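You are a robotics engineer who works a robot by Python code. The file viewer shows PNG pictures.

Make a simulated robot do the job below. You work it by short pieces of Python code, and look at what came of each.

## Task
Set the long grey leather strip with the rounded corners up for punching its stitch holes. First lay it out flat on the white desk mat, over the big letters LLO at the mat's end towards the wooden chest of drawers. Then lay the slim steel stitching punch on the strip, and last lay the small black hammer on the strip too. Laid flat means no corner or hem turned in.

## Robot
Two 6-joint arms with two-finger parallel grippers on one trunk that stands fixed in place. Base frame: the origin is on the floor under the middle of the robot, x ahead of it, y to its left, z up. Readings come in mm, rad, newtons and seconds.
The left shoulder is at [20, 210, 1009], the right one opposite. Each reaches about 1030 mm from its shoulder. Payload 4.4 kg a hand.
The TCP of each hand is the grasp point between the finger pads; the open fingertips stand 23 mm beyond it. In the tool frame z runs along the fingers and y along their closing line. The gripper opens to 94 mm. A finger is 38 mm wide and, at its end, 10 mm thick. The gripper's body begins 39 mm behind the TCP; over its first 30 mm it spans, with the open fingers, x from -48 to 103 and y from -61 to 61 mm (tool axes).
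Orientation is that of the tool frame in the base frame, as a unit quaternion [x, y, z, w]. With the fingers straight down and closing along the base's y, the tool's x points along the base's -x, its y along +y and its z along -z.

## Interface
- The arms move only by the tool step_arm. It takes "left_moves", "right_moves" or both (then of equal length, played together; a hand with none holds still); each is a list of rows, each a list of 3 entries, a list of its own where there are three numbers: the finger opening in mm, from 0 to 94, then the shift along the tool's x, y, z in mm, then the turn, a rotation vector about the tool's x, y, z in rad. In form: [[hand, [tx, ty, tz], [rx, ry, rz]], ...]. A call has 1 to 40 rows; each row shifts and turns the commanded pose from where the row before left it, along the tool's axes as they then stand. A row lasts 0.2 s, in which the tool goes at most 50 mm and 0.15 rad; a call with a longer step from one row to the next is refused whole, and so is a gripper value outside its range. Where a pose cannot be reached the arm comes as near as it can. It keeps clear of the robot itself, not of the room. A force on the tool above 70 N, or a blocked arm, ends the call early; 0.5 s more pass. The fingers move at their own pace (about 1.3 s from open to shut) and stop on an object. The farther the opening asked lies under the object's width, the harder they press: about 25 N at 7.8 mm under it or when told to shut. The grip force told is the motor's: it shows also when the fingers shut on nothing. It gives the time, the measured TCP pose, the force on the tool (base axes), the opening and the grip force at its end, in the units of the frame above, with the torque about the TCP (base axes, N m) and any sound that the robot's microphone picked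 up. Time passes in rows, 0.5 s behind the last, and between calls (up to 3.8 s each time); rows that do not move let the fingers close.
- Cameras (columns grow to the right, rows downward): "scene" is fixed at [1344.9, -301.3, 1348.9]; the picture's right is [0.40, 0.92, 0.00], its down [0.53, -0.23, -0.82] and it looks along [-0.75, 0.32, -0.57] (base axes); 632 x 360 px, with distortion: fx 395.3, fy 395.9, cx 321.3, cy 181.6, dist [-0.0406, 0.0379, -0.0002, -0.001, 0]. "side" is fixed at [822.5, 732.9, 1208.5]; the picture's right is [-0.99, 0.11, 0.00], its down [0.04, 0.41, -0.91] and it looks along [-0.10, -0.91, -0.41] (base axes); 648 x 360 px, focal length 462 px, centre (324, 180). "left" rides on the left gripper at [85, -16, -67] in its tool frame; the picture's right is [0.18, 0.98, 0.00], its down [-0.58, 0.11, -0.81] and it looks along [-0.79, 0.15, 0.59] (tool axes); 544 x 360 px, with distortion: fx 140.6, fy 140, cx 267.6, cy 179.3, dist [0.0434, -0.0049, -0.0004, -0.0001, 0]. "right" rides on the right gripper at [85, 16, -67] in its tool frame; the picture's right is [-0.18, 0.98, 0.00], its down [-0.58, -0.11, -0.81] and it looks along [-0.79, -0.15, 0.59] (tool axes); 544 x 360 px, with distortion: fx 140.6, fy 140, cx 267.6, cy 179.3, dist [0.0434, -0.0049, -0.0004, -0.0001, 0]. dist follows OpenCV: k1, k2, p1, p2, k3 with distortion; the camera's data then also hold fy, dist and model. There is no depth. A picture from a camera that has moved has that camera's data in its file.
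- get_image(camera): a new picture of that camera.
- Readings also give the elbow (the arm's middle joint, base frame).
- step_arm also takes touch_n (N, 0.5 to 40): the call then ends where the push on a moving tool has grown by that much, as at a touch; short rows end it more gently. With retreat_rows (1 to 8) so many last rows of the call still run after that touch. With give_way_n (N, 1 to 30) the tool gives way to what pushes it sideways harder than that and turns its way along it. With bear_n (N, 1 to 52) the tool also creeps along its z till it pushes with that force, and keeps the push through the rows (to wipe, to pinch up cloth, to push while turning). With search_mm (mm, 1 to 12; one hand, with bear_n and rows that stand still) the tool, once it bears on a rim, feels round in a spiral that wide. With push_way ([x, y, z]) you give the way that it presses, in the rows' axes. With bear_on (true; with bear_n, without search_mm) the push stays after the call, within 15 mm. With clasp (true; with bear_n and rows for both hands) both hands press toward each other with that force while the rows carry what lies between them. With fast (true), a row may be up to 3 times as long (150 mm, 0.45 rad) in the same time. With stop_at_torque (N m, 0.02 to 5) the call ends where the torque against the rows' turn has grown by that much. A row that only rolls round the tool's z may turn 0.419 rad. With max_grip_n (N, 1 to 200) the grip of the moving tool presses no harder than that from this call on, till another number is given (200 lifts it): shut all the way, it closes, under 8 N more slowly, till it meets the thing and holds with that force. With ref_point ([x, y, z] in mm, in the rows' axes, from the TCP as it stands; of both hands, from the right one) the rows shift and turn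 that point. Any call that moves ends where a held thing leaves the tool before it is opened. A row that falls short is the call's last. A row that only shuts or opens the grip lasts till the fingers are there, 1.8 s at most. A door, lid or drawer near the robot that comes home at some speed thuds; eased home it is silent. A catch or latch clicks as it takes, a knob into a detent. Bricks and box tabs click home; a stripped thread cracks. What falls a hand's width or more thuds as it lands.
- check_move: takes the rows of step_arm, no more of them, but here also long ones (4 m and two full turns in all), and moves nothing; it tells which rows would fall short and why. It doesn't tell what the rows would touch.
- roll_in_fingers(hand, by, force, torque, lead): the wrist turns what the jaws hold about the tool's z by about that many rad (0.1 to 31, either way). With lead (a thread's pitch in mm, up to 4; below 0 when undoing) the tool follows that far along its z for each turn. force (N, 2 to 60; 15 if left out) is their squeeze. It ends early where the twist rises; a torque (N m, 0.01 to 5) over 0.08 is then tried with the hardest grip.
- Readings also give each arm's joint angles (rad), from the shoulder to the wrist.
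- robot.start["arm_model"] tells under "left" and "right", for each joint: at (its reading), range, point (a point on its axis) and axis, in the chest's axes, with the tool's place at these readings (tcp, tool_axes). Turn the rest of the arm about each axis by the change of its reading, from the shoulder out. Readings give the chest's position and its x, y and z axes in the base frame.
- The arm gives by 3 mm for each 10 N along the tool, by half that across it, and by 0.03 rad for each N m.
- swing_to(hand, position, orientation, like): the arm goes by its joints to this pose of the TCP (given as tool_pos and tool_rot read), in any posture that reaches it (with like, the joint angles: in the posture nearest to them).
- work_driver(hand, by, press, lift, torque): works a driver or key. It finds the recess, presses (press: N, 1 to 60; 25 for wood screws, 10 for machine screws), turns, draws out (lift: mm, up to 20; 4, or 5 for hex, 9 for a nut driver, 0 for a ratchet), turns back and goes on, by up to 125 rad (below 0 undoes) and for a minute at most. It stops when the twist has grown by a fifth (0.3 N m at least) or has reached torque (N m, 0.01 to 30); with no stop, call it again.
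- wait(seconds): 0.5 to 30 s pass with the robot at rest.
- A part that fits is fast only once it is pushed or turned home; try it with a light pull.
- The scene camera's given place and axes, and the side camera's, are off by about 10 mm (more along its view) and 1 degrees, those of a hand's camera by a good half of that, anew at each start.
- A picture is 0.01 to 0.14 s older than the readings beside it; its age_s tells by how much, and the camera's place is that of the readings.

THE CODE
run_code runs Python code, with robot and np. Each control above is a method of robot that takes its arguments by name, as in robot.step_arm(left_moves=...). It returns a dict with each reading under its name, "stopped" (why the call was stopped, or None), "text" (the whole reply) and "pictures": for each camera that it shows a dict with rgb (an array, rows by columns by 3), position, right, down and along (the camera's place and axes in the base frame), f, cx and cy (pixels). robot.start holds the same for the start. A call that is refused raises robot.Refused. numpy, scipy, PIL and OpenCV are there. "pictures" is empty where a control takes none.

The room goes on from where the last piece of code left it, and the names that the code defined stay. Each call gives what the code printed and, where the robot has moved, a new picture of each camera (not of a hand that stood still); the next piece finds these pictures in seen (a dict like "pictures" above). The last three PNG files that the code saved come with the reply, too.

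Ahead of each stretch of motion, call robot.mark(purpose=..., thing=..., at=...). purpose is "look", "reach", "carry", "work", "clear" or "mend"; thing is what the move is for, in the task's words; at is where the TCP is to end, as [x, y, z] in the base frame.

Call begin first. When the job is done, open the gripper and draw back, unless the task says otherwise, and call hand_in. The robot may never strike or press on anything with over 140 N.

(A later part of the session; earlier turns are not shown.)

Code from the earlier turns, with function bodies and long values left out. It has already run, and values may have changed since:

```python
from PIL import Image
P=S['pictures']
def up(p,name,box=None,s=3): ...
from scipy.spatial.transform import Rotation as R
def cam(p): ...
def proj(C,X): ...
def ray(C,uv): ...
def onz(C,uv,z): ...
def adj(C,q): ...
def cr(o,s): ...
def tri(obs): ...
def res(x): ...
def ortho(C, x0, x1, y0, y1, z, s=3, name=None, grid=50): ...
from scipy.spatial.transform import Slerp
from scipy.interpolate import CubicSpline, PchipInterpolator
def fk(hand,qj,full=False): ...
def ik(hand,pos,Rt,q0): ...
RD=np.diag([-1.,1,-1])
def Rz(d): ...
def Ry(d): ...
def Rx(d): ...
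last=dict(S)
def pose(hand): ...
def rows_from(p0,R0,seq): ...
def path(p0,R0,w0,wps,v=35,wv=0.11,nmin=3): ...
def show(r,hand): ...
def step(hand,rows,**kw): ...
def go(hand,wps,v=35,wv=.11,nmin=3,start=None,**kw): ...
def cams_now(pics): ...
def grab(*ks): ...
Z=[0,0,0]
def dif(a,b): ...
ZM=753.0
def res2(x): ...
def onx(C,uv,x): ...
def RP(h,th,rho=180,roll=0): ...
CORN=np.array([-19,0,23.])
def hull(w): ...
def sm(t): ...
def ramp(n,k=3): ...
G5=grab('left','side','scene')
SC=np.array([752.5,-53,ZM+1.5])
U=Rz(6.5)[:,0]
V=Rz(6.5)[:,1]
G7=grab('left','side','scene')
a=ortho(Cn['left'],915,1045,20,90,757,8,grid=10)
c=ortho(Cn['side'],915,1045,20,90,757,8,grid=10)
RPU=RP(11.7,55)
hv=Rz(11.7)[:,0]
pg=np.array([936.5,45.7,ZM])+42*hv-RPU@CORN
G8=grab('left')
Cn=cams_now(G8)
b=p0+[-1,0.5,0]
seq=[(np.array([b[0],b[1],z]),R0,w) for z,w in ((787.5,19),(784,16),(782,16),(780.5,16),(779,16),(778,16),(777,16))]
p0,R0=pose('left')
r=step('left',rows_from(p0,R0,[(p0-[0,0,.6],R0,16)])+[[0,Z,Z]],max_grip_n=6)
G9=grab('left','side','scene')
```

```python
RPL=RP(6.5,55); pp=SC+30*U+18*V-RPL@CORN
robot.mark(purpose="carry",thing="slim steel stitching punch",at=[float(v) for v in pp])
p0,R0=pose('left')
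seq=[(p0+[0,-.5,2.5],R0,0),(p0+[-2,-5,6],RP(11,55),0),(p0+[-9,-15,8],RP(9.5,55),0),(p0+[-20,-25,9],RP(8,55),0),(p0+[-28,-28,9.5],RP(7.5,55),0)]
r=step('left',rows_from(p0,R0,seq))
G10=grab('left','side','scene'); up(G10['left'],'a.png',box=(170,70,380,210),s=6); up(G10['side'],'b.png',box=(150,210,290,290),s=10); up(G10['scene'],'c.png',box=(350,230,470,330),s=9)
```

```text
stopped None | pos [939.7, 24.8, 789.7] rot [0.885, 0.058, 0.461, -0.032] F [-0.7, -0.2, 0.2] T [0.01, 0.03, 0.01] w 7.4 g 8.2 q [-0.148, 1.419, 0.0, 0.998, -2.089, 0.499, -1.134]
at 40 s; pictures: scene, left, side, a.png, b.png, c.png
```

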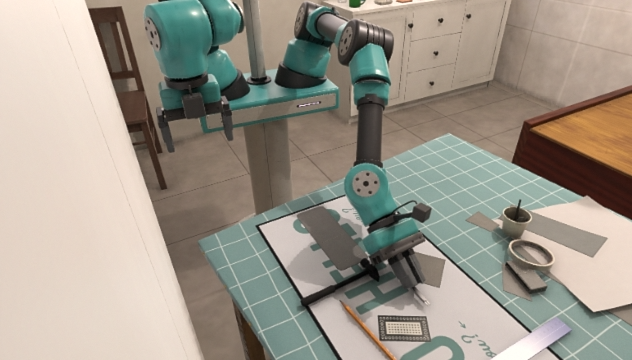

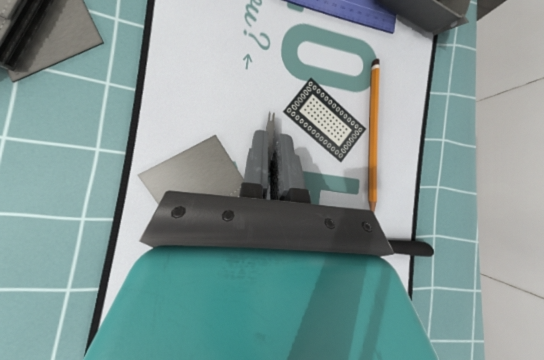

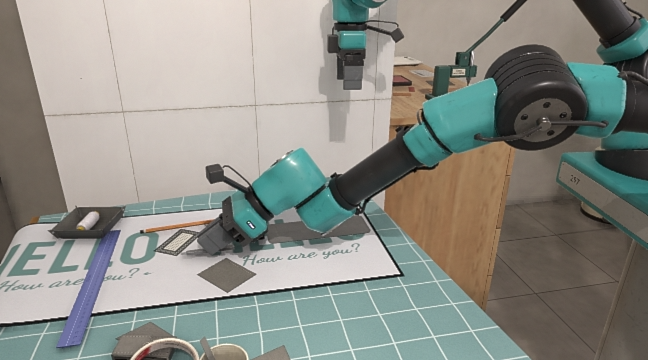

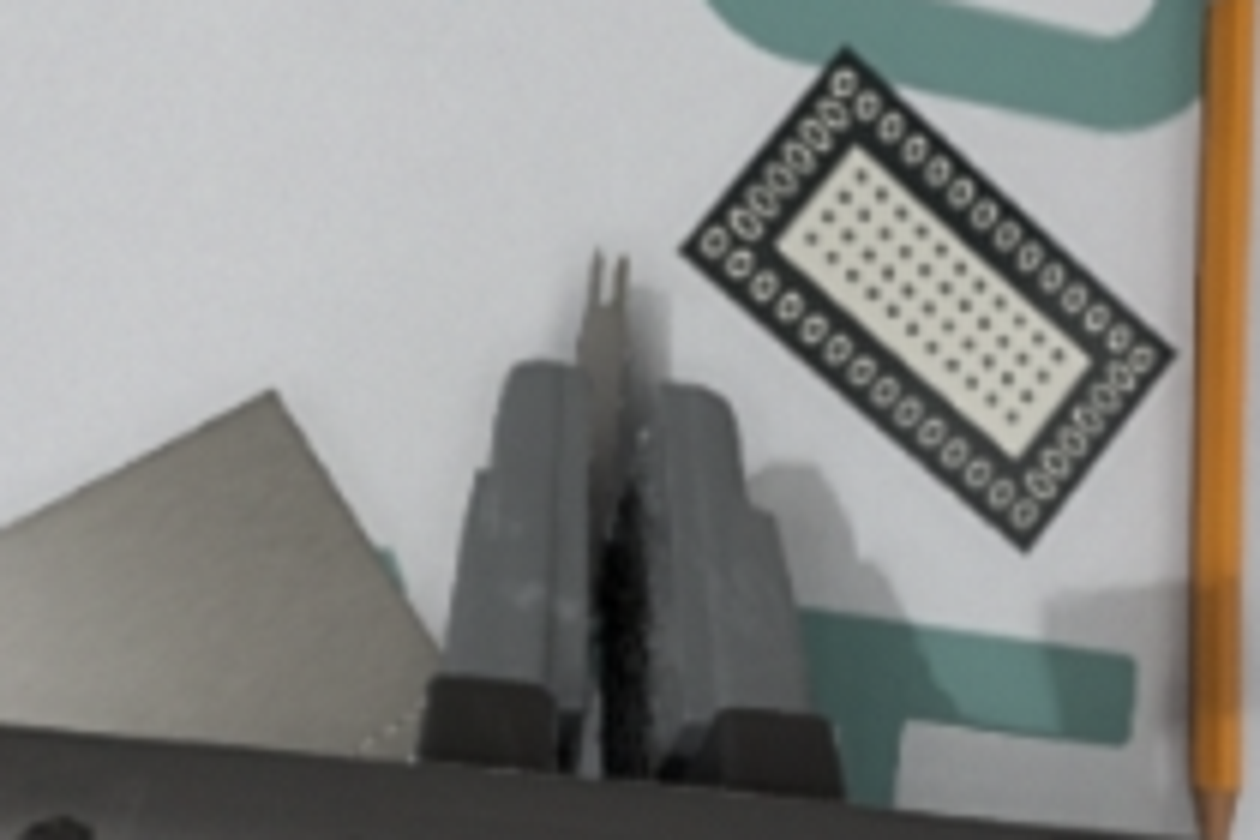

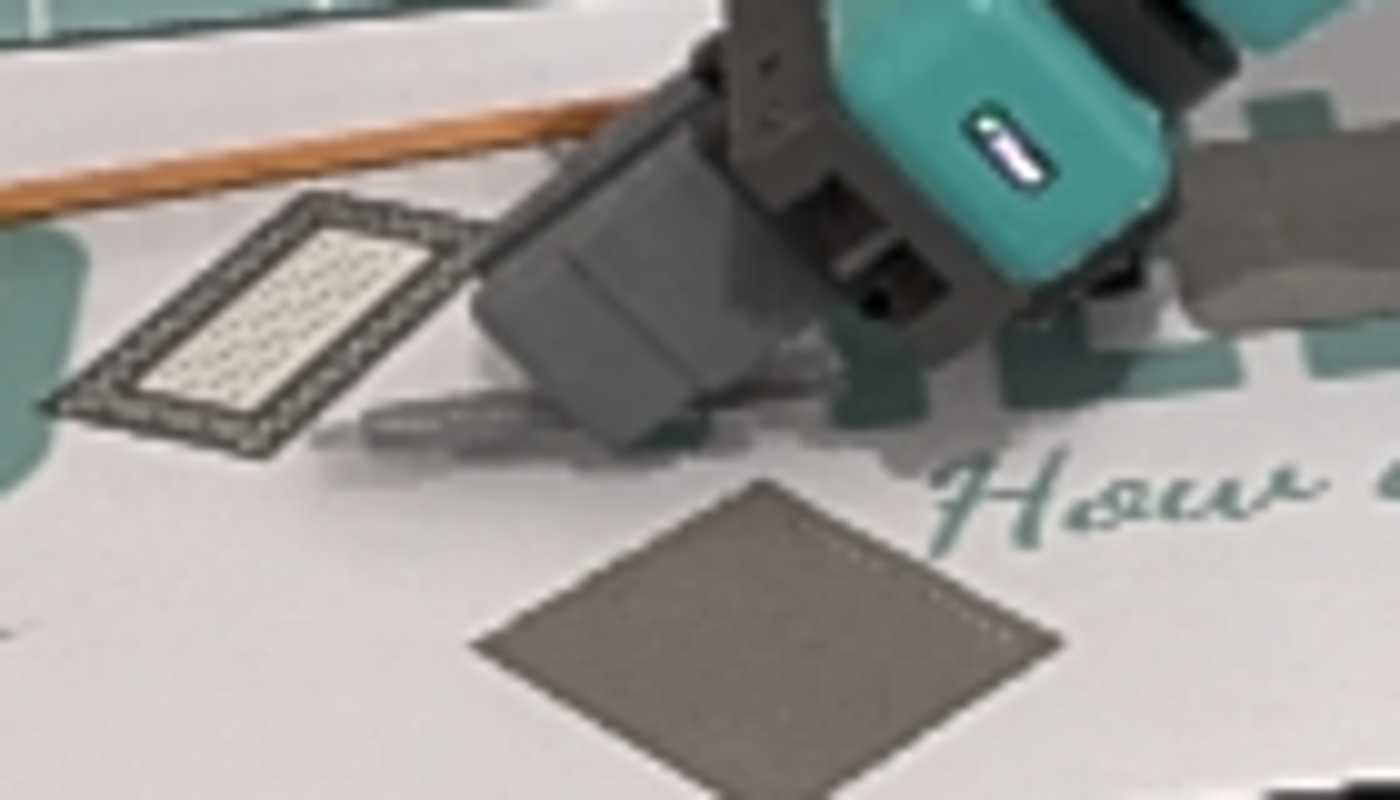

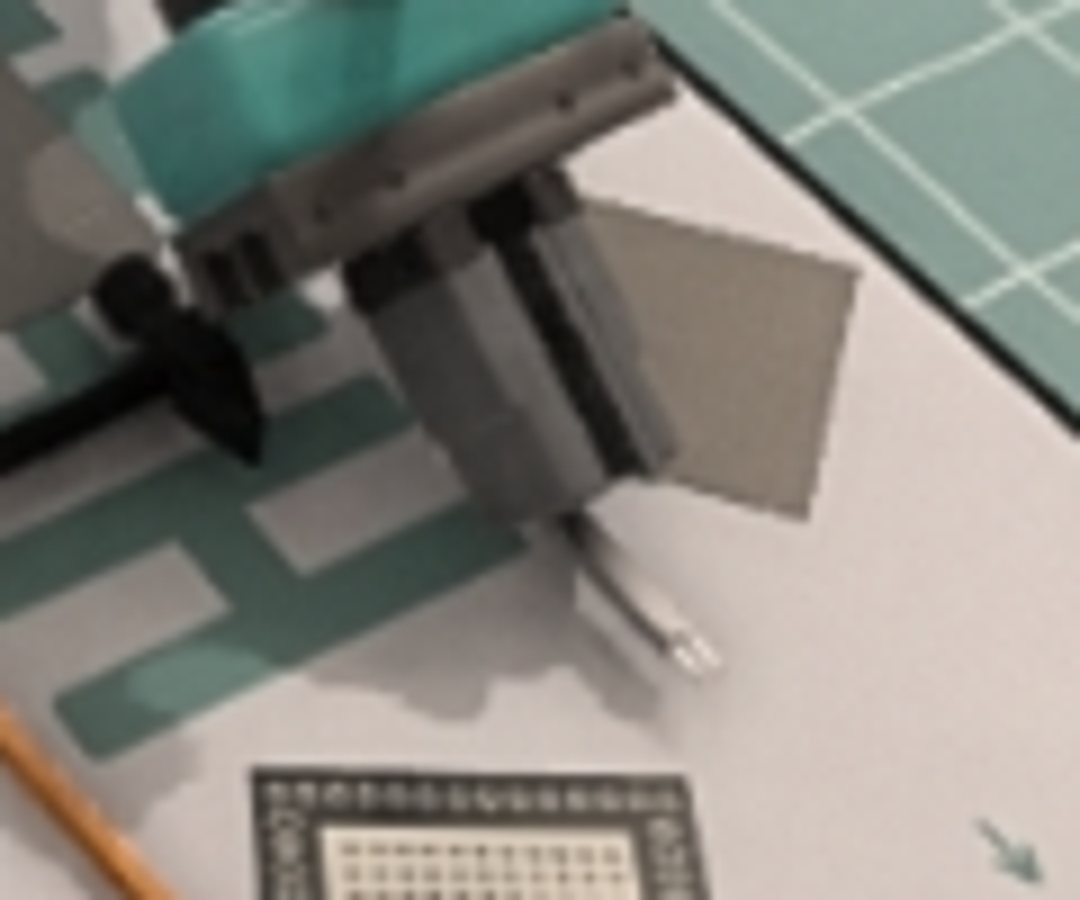

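```python
p0,R0=pose('left')
seq=path(p0,R0,0,[(np.array([880,23,797]),RPL,0),(np.array([815,13,797]),RPL,0),(np.array([782,-10,795]),RPL,0),(pp+[0,0,6],RPL,0)],v=24)
rows=rows_from(p0,R0,seq)
r=step('left',rows); print(pp,len(rows))
G11=grab('left','side','scene'); Cn=cams_now(G11); up(G11['left'],'a.png',box=(150,20,420,210),s=5); up(G11['side'],'b.png',box=(220,160,390,270),s=8); ortho(Cn['left'],740,940,-200,60,756,4,'c.png',grid=20);
```

```text
stopped None | pos [774.7, -32.8, 792.0] rot [0.887, 0.05, 0.458, -0.026] F [-0.4, 0.2, -0.2] T [-0.02, -0.01, 0.01] w 7.4 g 8.0 q [-0.239, 1.199, 0.0, 1.646, -2.424, 0.796, -0.634]
[772.37800892 -32.61873177 783.25614688] 10
at 42 s; pictures: scene, left, side, a.png, b.png, c.png
```

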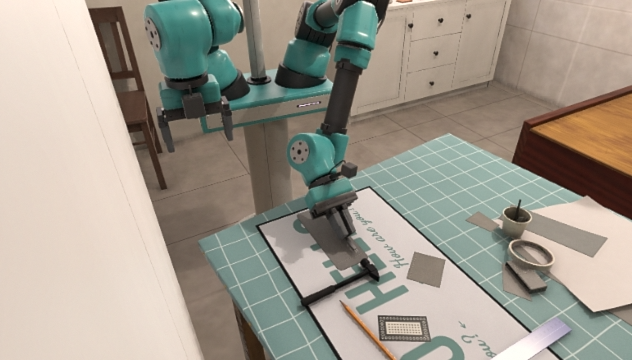

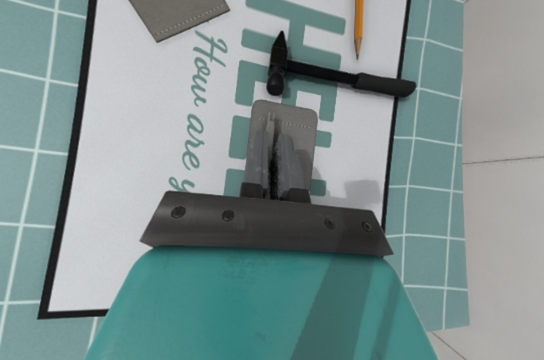

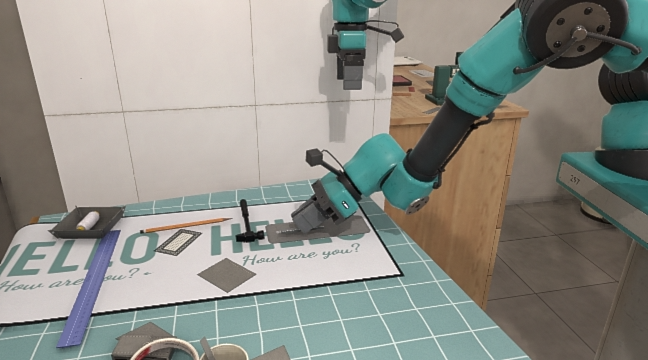

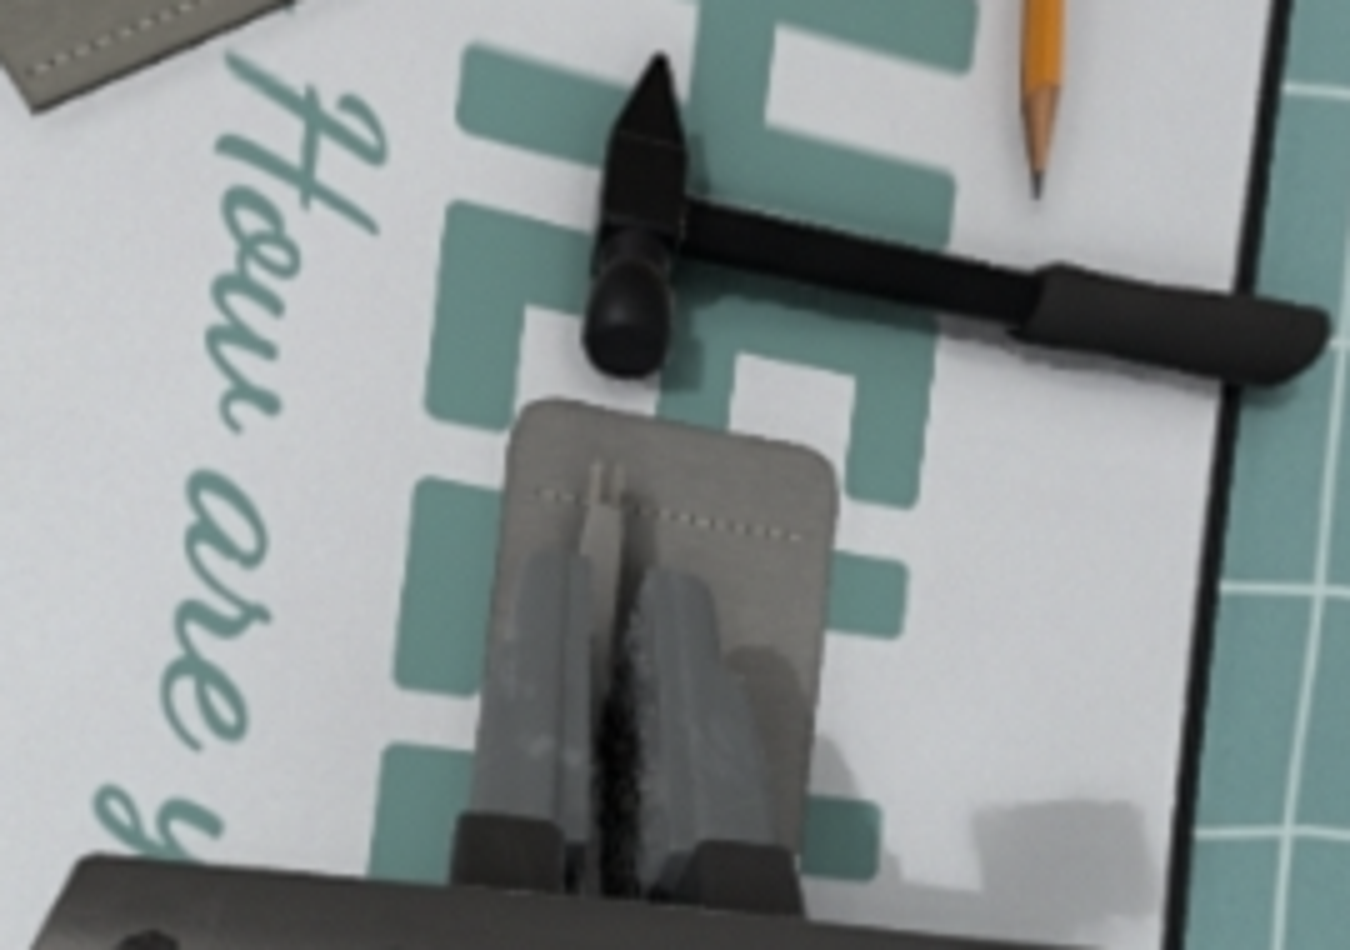

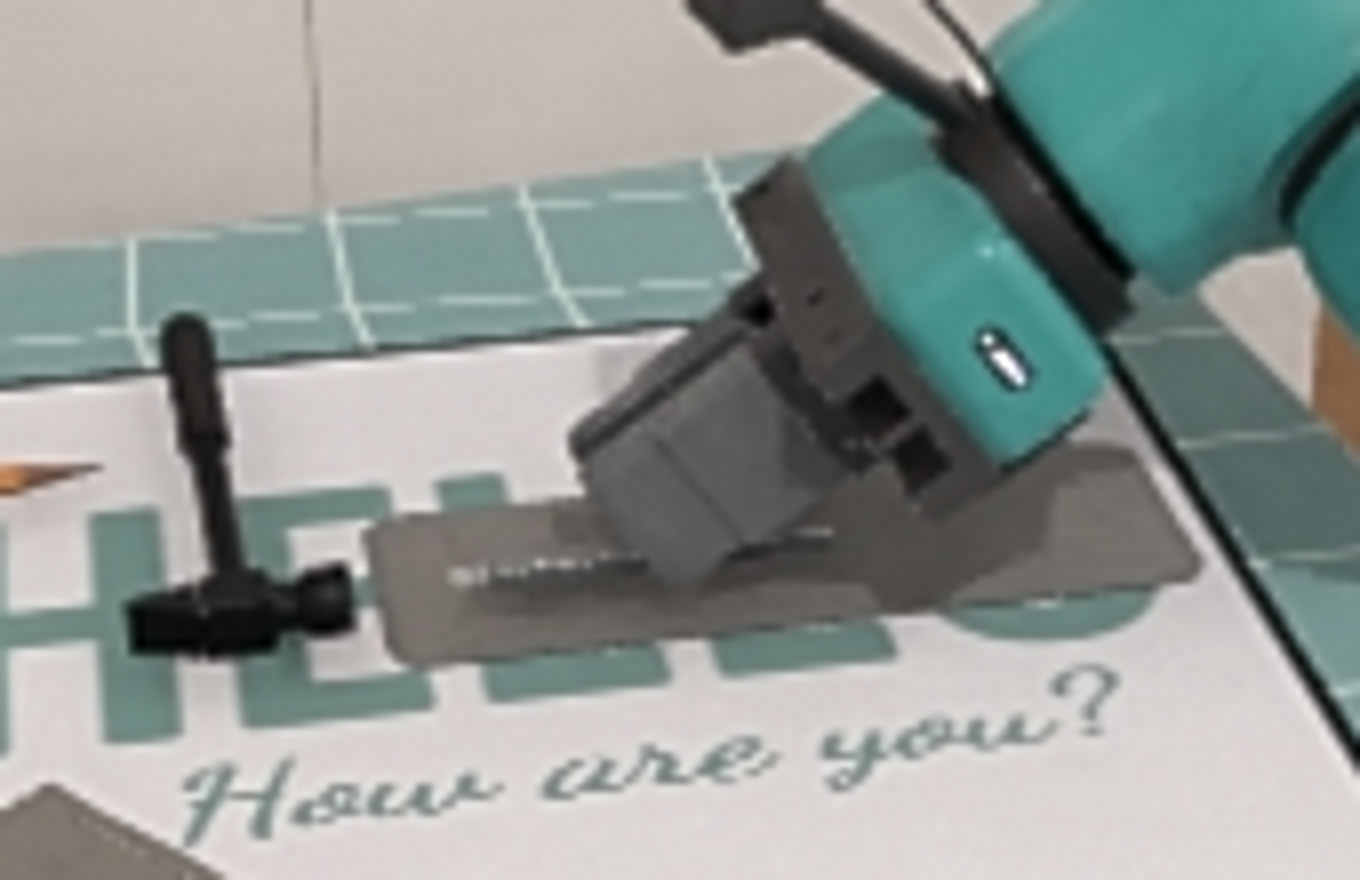

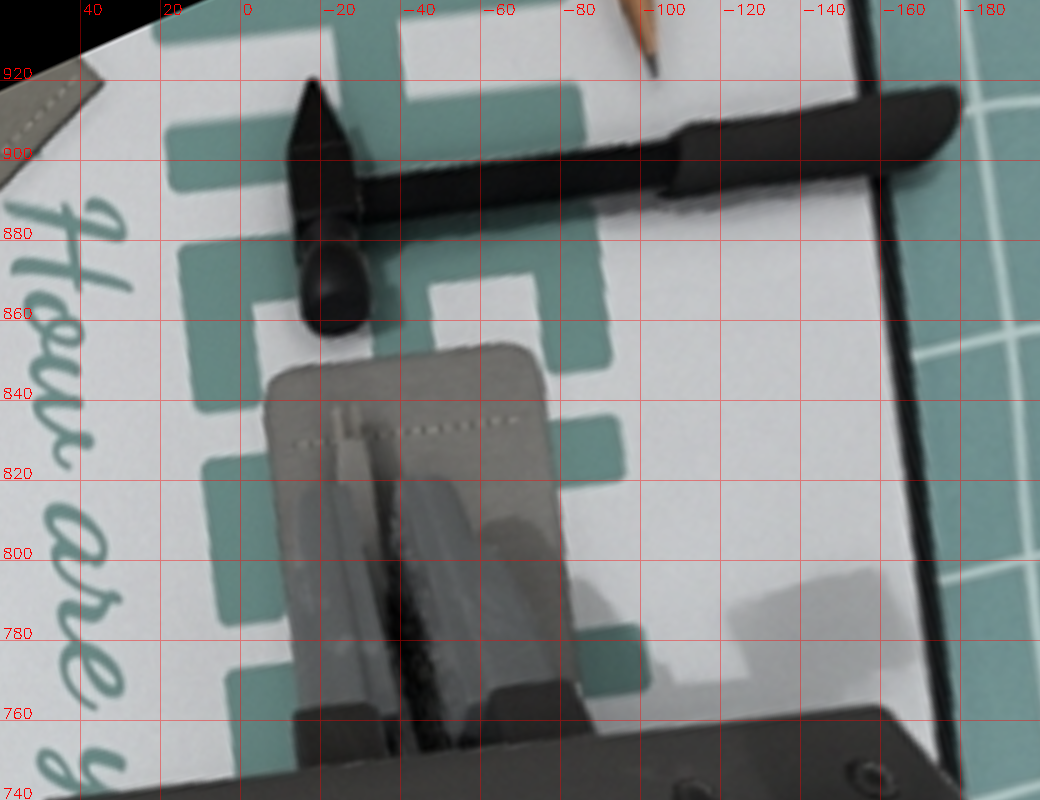

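```python
p0,R0=pose('left')
seq=[(np.array([p0[0],p0[1],z]),R0,0) for z in (788.5,786,784.5,783,781.5,780.5,779.5,778.5)]
r=step('left',rows_from(p0,R0,seq),touch_n=2.5)
p0,R0=pose('left')
if r['stopped'] and p0[2]<786.5:
    robot.mark(purpose="clear",thing="slim steel stitching punch",at=[float(v) for v in p0+[-4,0,26]])
    r=step('left',rows_from(p0,R0,[(p0+[0,0,.7],R0,0),(p0+[0,0,.7],R0,18),(p0+[0,0,4],R0,18),(p0+[-1,0,14],R0,18),(p0+[-4,0,26],R0,18)]))
G12=grab('left','side','scene'); Cn=cams_now(G12); up(G12['left'],'a.png',box=(150,20,420,210),s=5); up(G12['side'],'b.png',box=(220,160,390,270),s=8); ortho(Cn['scene'],620,940,-200,60,756,4,'c.png',grid=20);
```

```text
stopped stopped in row 6 (left hand): the force on the tool changed by as much as was asked; the commanded pose now lies on the row's line, as far along as the tool got | pos [773.2, -30.9, 783.9] rot [0.887, 0.051, 0.458, -0.026] F [0.0, 0.2, 1.3] T [0.02, 0.03, -0.03] w 7.4 g 7.8 q [-0.232, 1.211, 0.0, 1.642, -2.438, 0.801, -0.623]
stopped None | pos [769.3, -31.6, 808.9] rot [0.887, 0.05, 0.458, -0.026] F [0.2, 0.0, 1.1] T [0.03, -0.02, 0.0] w 17.8 g 0.1 q [-0.251, 1.162, 0.0, 1.681, -2.41, 0.796, -0.639]
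at 46 s; pictures: scene, left, side, a.png, b.png, c.png
```

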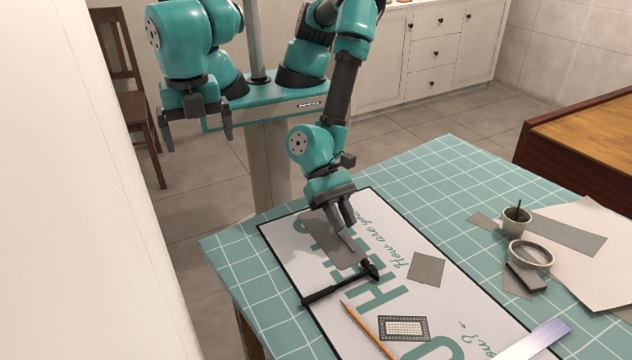

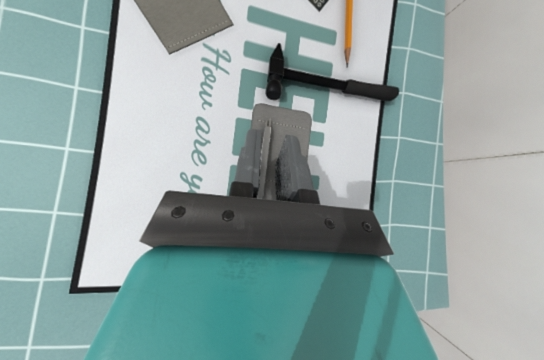

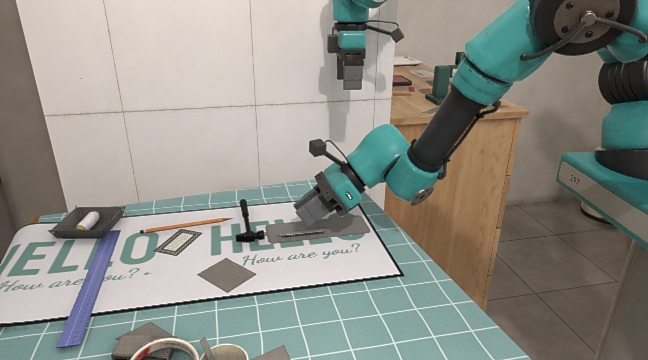

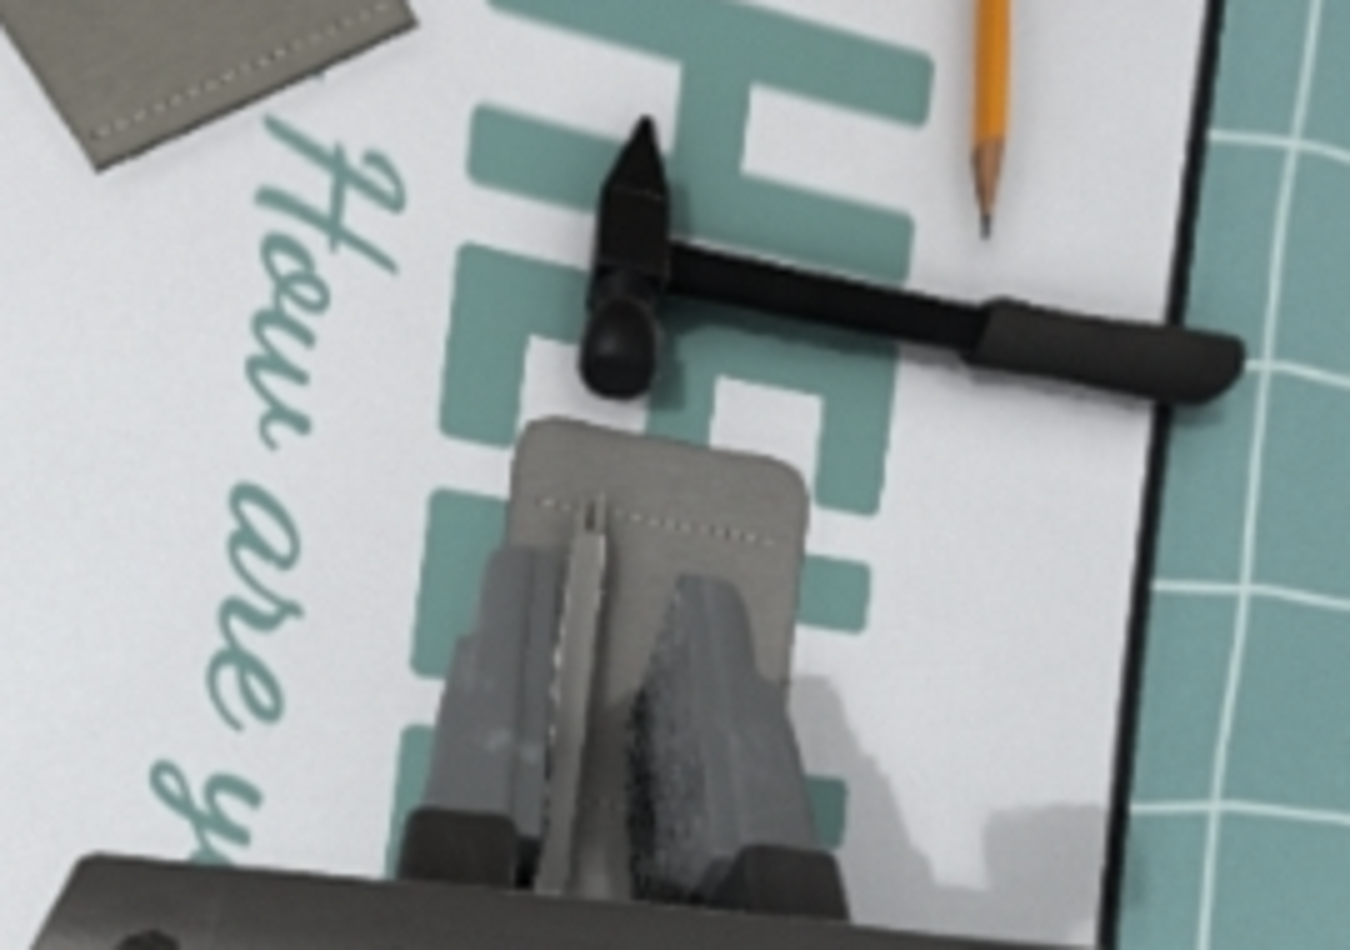

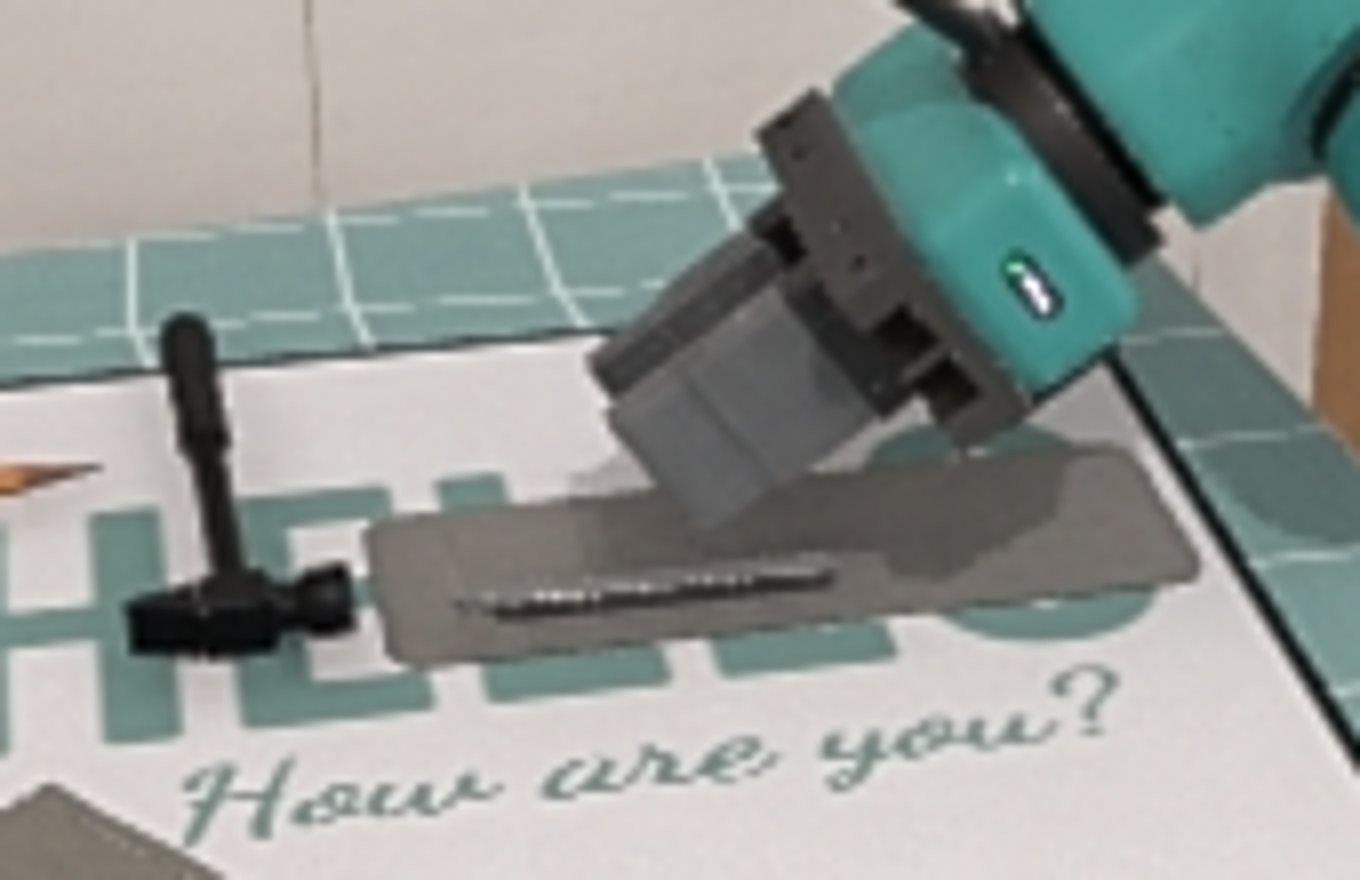

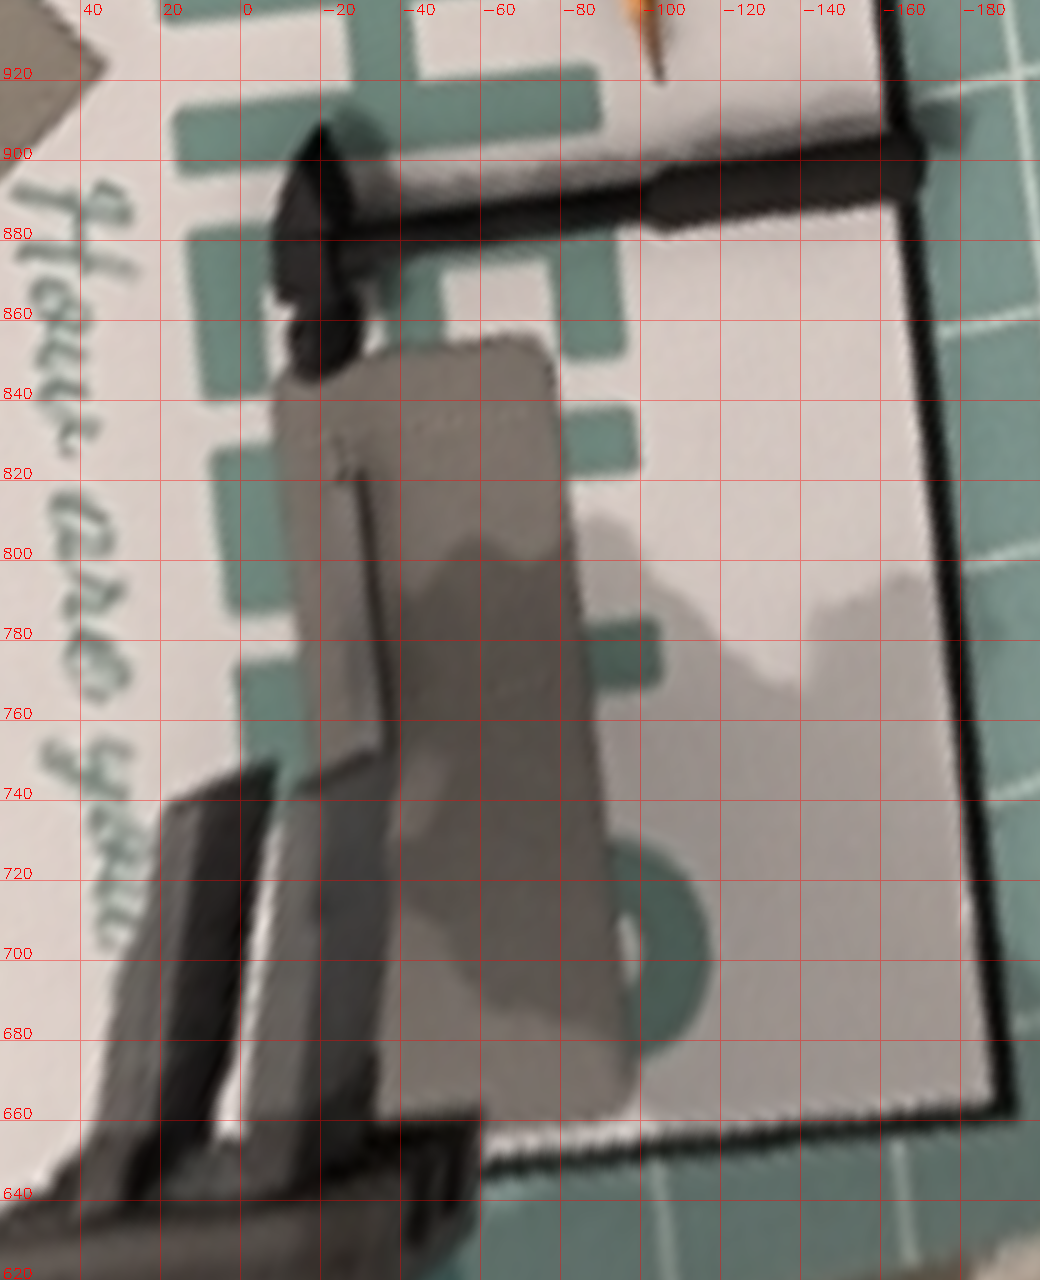

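```python
def RH(yaw,phi): return Rz(yaw)@Ry(-phi)@Rz(-90)@RD
RHU=RH(7.3,12)
HS=np.array([887.2,-59,762.0])
tipc=HS+RHU[:,2]*3.8
pgh=tipc-23*RHU[:,2]
print(pgh,np.linalg.norm(pgh-177*RHU[:,2]-np.array([20.5,-210,1008.2])))
pl,Rl=pose('left'); pr,Rr=pose('right')
n=15; ts=ramp(n,3)
pil=PchipInterpolator([0,.25,1],[pl,pl+[-22,55,50],[680,250,930]])
hov=pgh+[-2,0,24]
pir=PchipInterpolator([0,.8,1],[pr,hov+[-18,-18,60],hov])
sl=Slerp([0,1],R.from_matrix([Rr,RHU]))
L=rows_from(pl,Rl,[(pil(t),Rl,94) for t in ts]); Rw=rows_from(pr,Rr,[(pir(t),sl(t).as_matrix(),26) for t in ts])
print(max(np.linalg.norm(a[1]) for a in L+Rw),max(np.linalg.norm(a[2]) for a in L+Rw))
ex=rows_from(hov,RHU,[(pgh,RHU,26),(pgh+[3,0,-4],RHU,26)])
t=robot.check_move(left_moves=L+[[94,Z,Z]]*2,right_moves=Rw+ex)['text']; print(t)
if 'every row' in t:
    robot.mark(purpose="reach",thing="small black hammer",at=[float(v) for v in pgh])
    r=robot.step_arm(left_moves=L,right_moves=Rw); last.update(r); show(r,'left'); show(r,'right')
G13=grab('right','side','scene'); Cn=cams_now(G13); up(G13['right'],'a.png',box=(130,0,420,210),s=5); up(G13['side'],'b.png',box=(170,150,340,260),s=8); up(G13['scene'],'c.png',box=(280,210,420,320),s=8)
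```

```text
[883.24045215 -59.50722978 780.78043393] 840.7612587616553
40.54631135981957 0.12382606420263619
every row is in reach
stopped None | pos [680.7, 248.9, 929.1] rot [0.888, 0.053, 0.455, -0.03] F [0.0, 0.2, -0.1] T [0.01, -0.01, 0.0] w 94.1 g 0.1 q [0.154, 0.646, 0.0, 2.098, -2.859, 0.644, -0.539]
stopped None | pos [880.3, -60.1, 803.3] rot [0.658, 0.746, 0.08, 0.068] F [-0.4, 0.4, -0.2] T [0.04, -0.01, 0.03] w 26.3 g 0.1 q [-0.227, 1.438, 0.0, 0.59, -0.421, 1.014, 1.843]
at 49 s; pictures: scene, right, left, side, a.png, b.png, c.png
```

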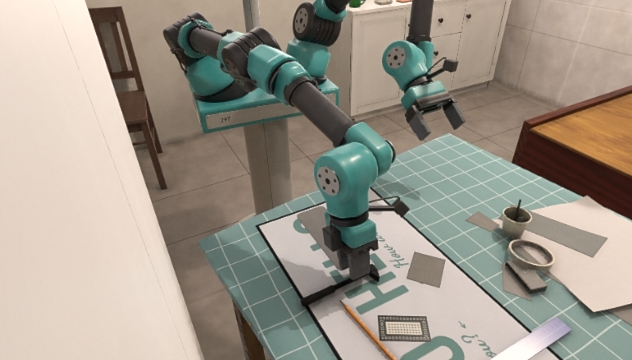

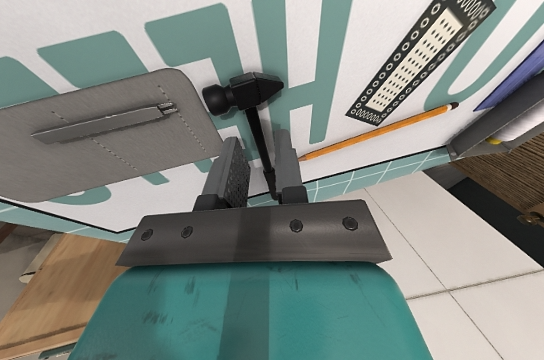

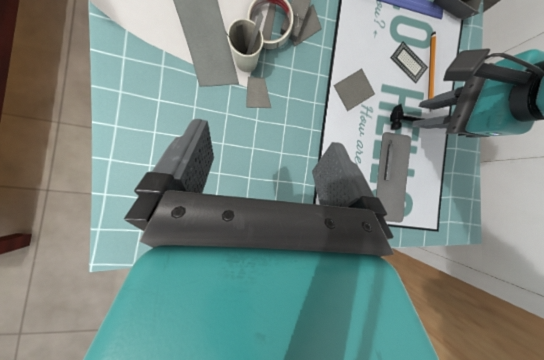

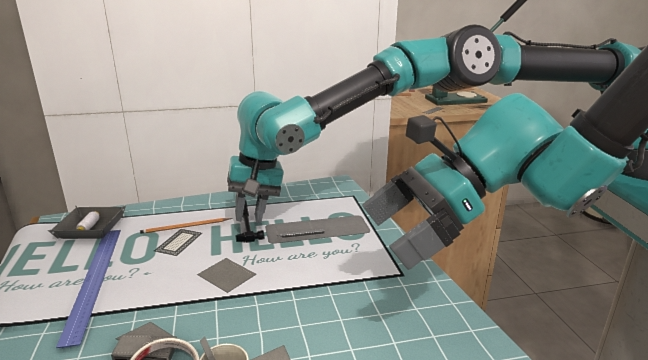

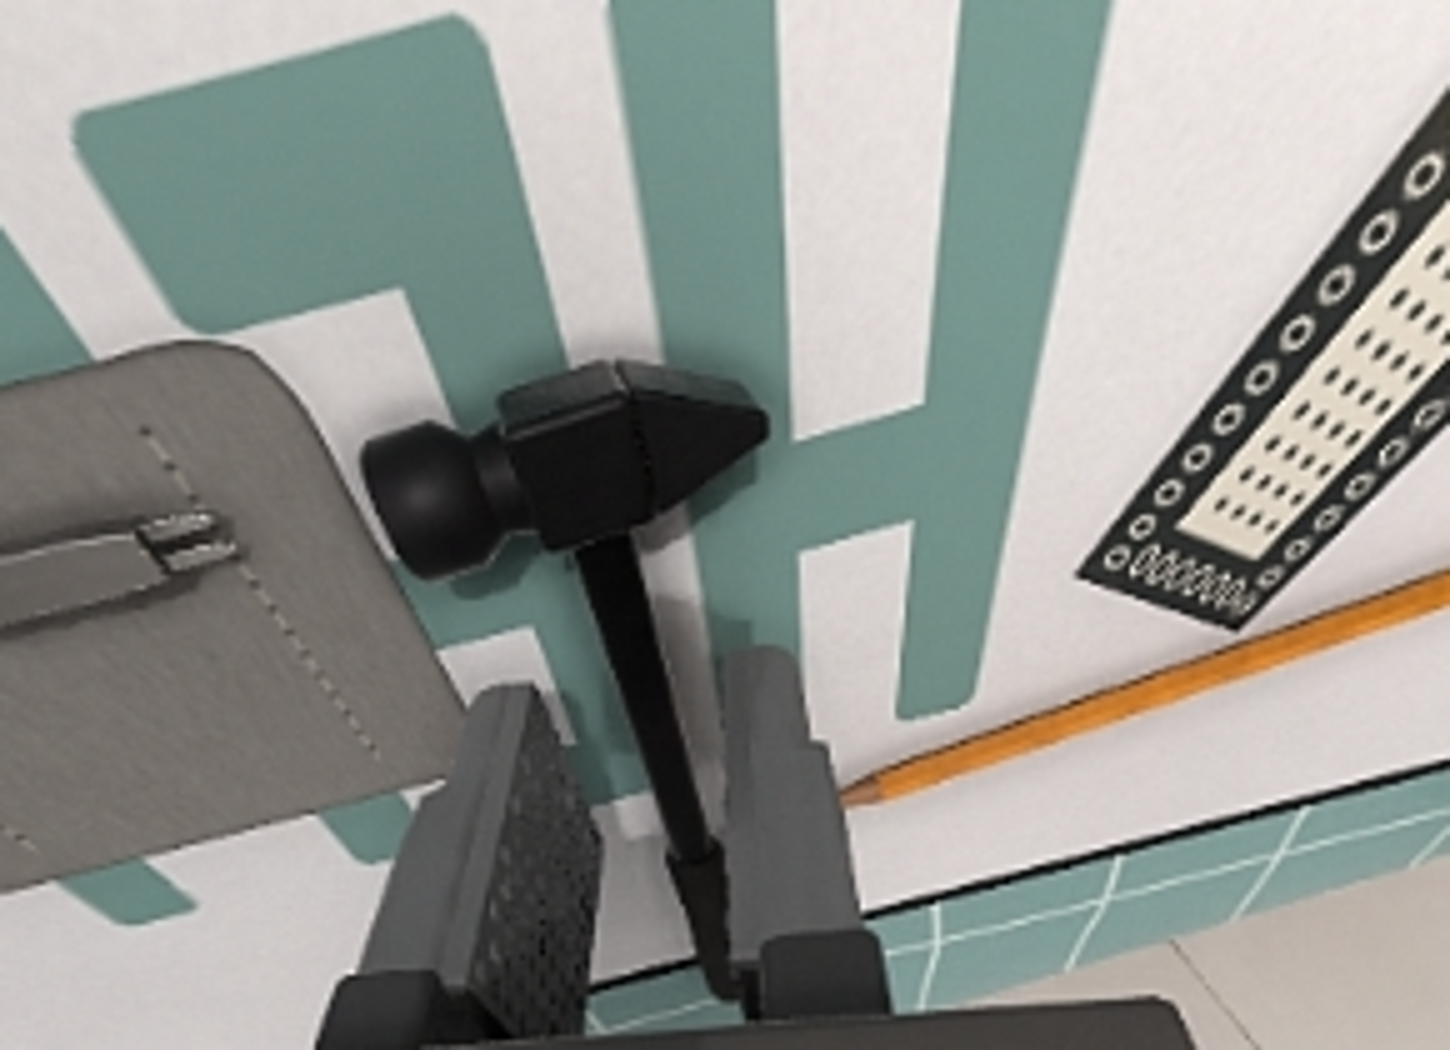

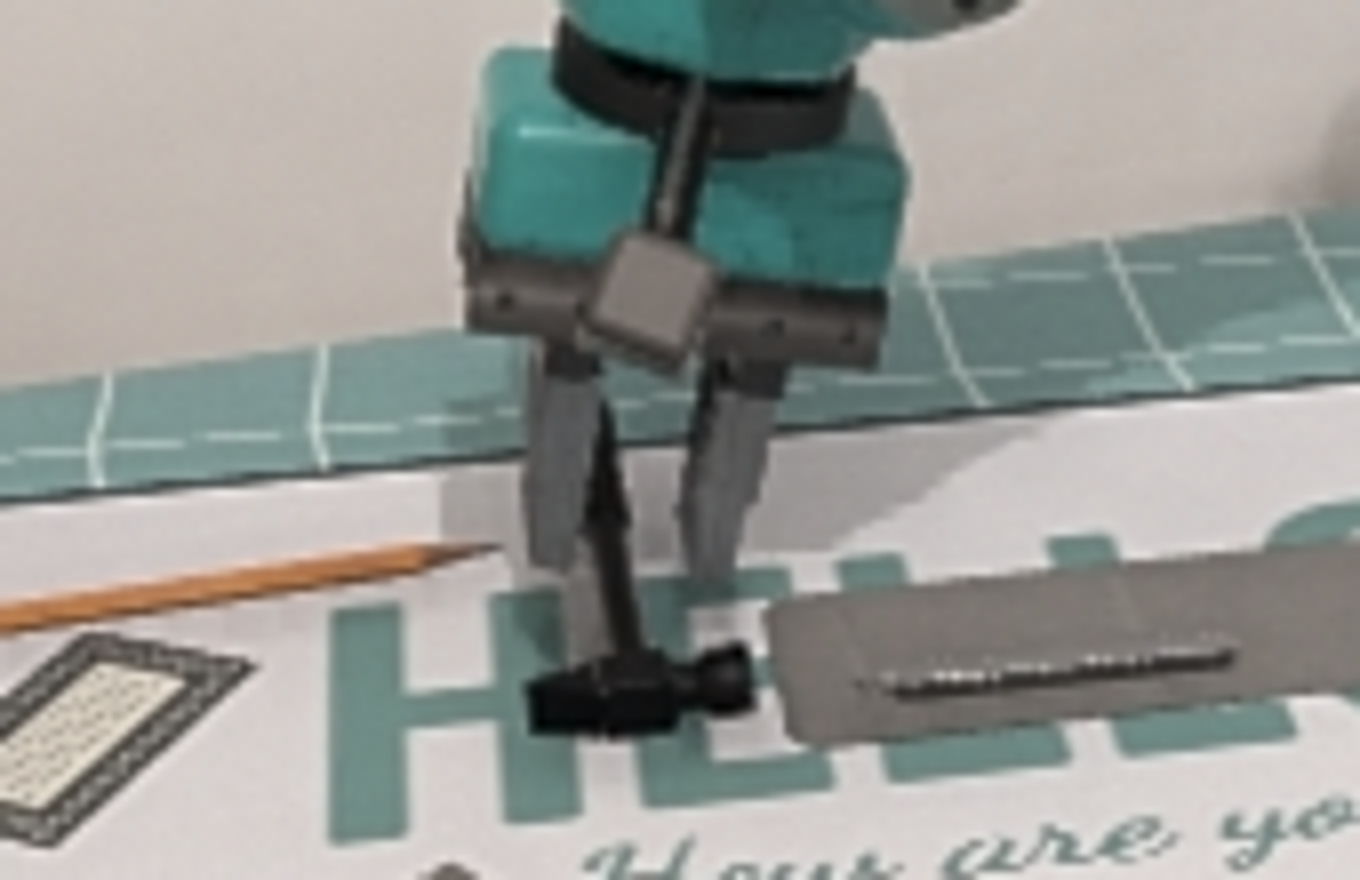

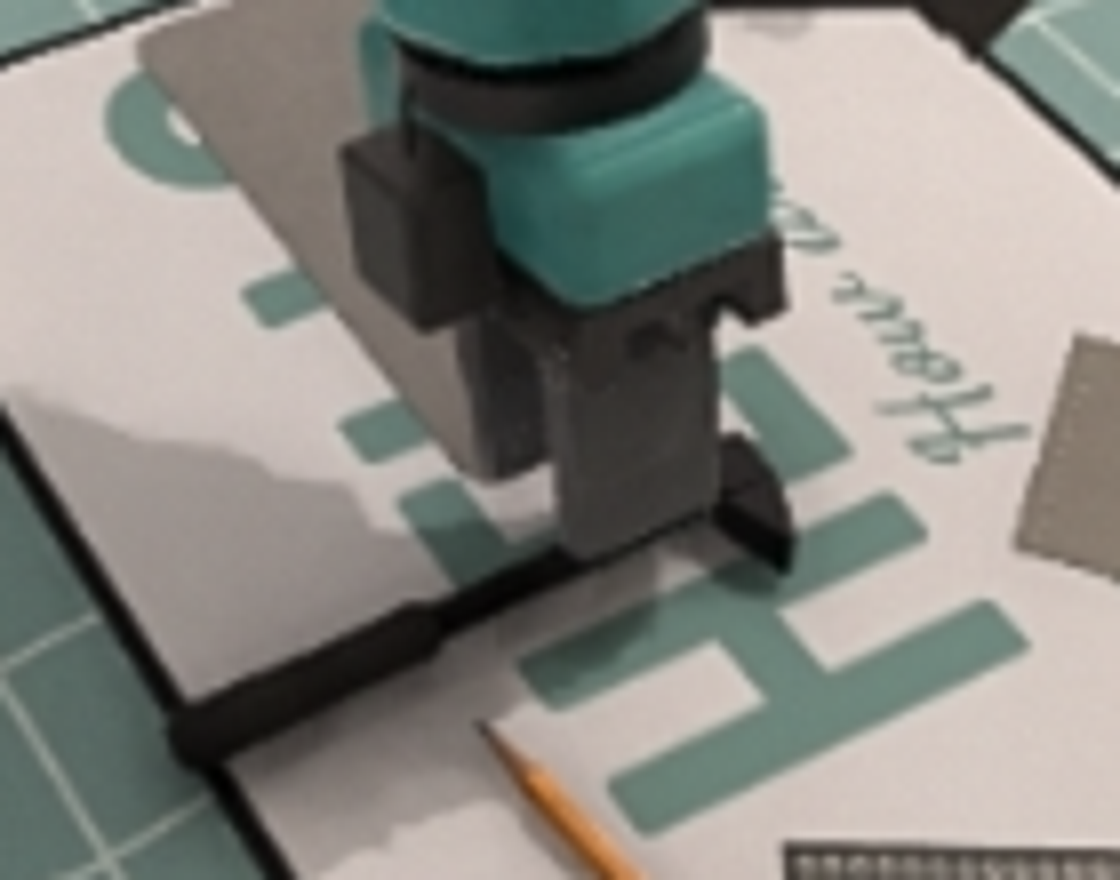

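```python
p0,R0=pose('right'); C=Cn['right']; f=cr((130,0),5)
for t,uv in (([19,-13.1,23],(530,685)),([19,13.1,23],(725,655)),([-19,-13.1,23],(602,835))):
    X=p0+R0@np.array(t); print(X.round(1),onz(C,f(*uv),X[2]).round(1))
for uv in ((607,550),(648,700),(690,850)): print(onz(C,f(*uv),762).round(1))
ortho(C,700,940,-130,30,757,4,'a.png',grid=20);
```

```text
[870.  -42.2 778.1] [870.3 -40.2 778.1]
[895.4 -39.  783.6] [898.5 -37.2 783.6]
[874.7 -79.9 778. ] [875.5 -74.1 778. ]
[885.4 -30.4 762. ]
[888.6 -58.  762. ]
[ 893.8 -100.7  762. ]
at 49 s; pictures: a.png
```

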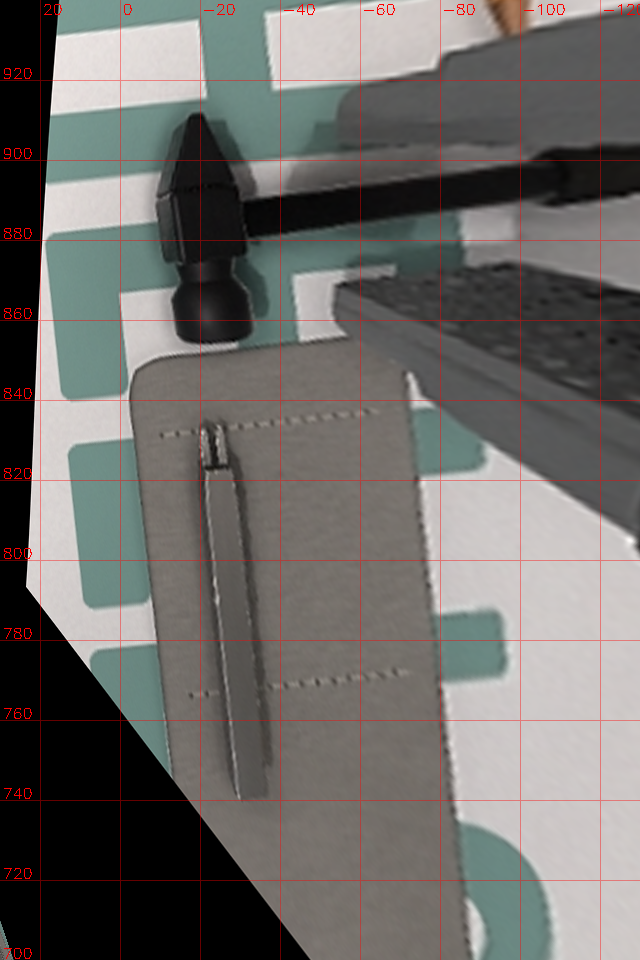

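```python
p0,R0=pose('right')
seq=[(pgh+[-1.5,0,17],R0,20),(pgh+[-.8,0,12],R0,20),(pgh+[-.3,0,7],R0,20),(pgh+[0,0,3],R0,20)]+[(pgh+[0,0,z],R0,20) for z in (1,-.5,-2,-3.2,-4.4,-5.5)]
r=step('right',rows_from(p0,R0,seq),touch_n=3)
p0,R0=pose('right')
if p0[2]<783:
    r=step('right',[[0,Z,Z]],max_grip_n=15)
G14=grab('right','side','scene'); Cn=cams_now(G14); up(G14['right'],'a.png',box=(130,0,420,210),s=5); up(G14['side'],'b.png',box=(170,160,340,270),s=8); up(G14['scene'],'c.png',box=(280,210,420,320),s=8)
```

```text
stopped stopped in row 9 (right hand): the force on the tool changed by as much as was asked; the commanded pose now lies on the row's line, as far along as the tool got | pos [885.4, -60.5, 779.3] rot [0.658, 0.746, 0.08, 0.068] F [-0.3, -0.4, 0.0] T [-0.03, 0.01, -0.02] w 20.5 g 0.2 q [-0.216, 1.504, 0.0, 0.501, -0.414, 1.033, 1.822]
stopped None | pos [885.3, -60.5, 779.3] rot [0.658, 0.746, 0.08, 0.068] F [-0.5, 0.6, -0.4] T [0.01, -0.03, 0.01] w 9.3 g 14.1 q [-0.216, 1.503, 0.0, 0.503, -0.414, 1.033, 1.822]
at 52 s; pictures: scene, right, side, a.png, b.png, c.png
```

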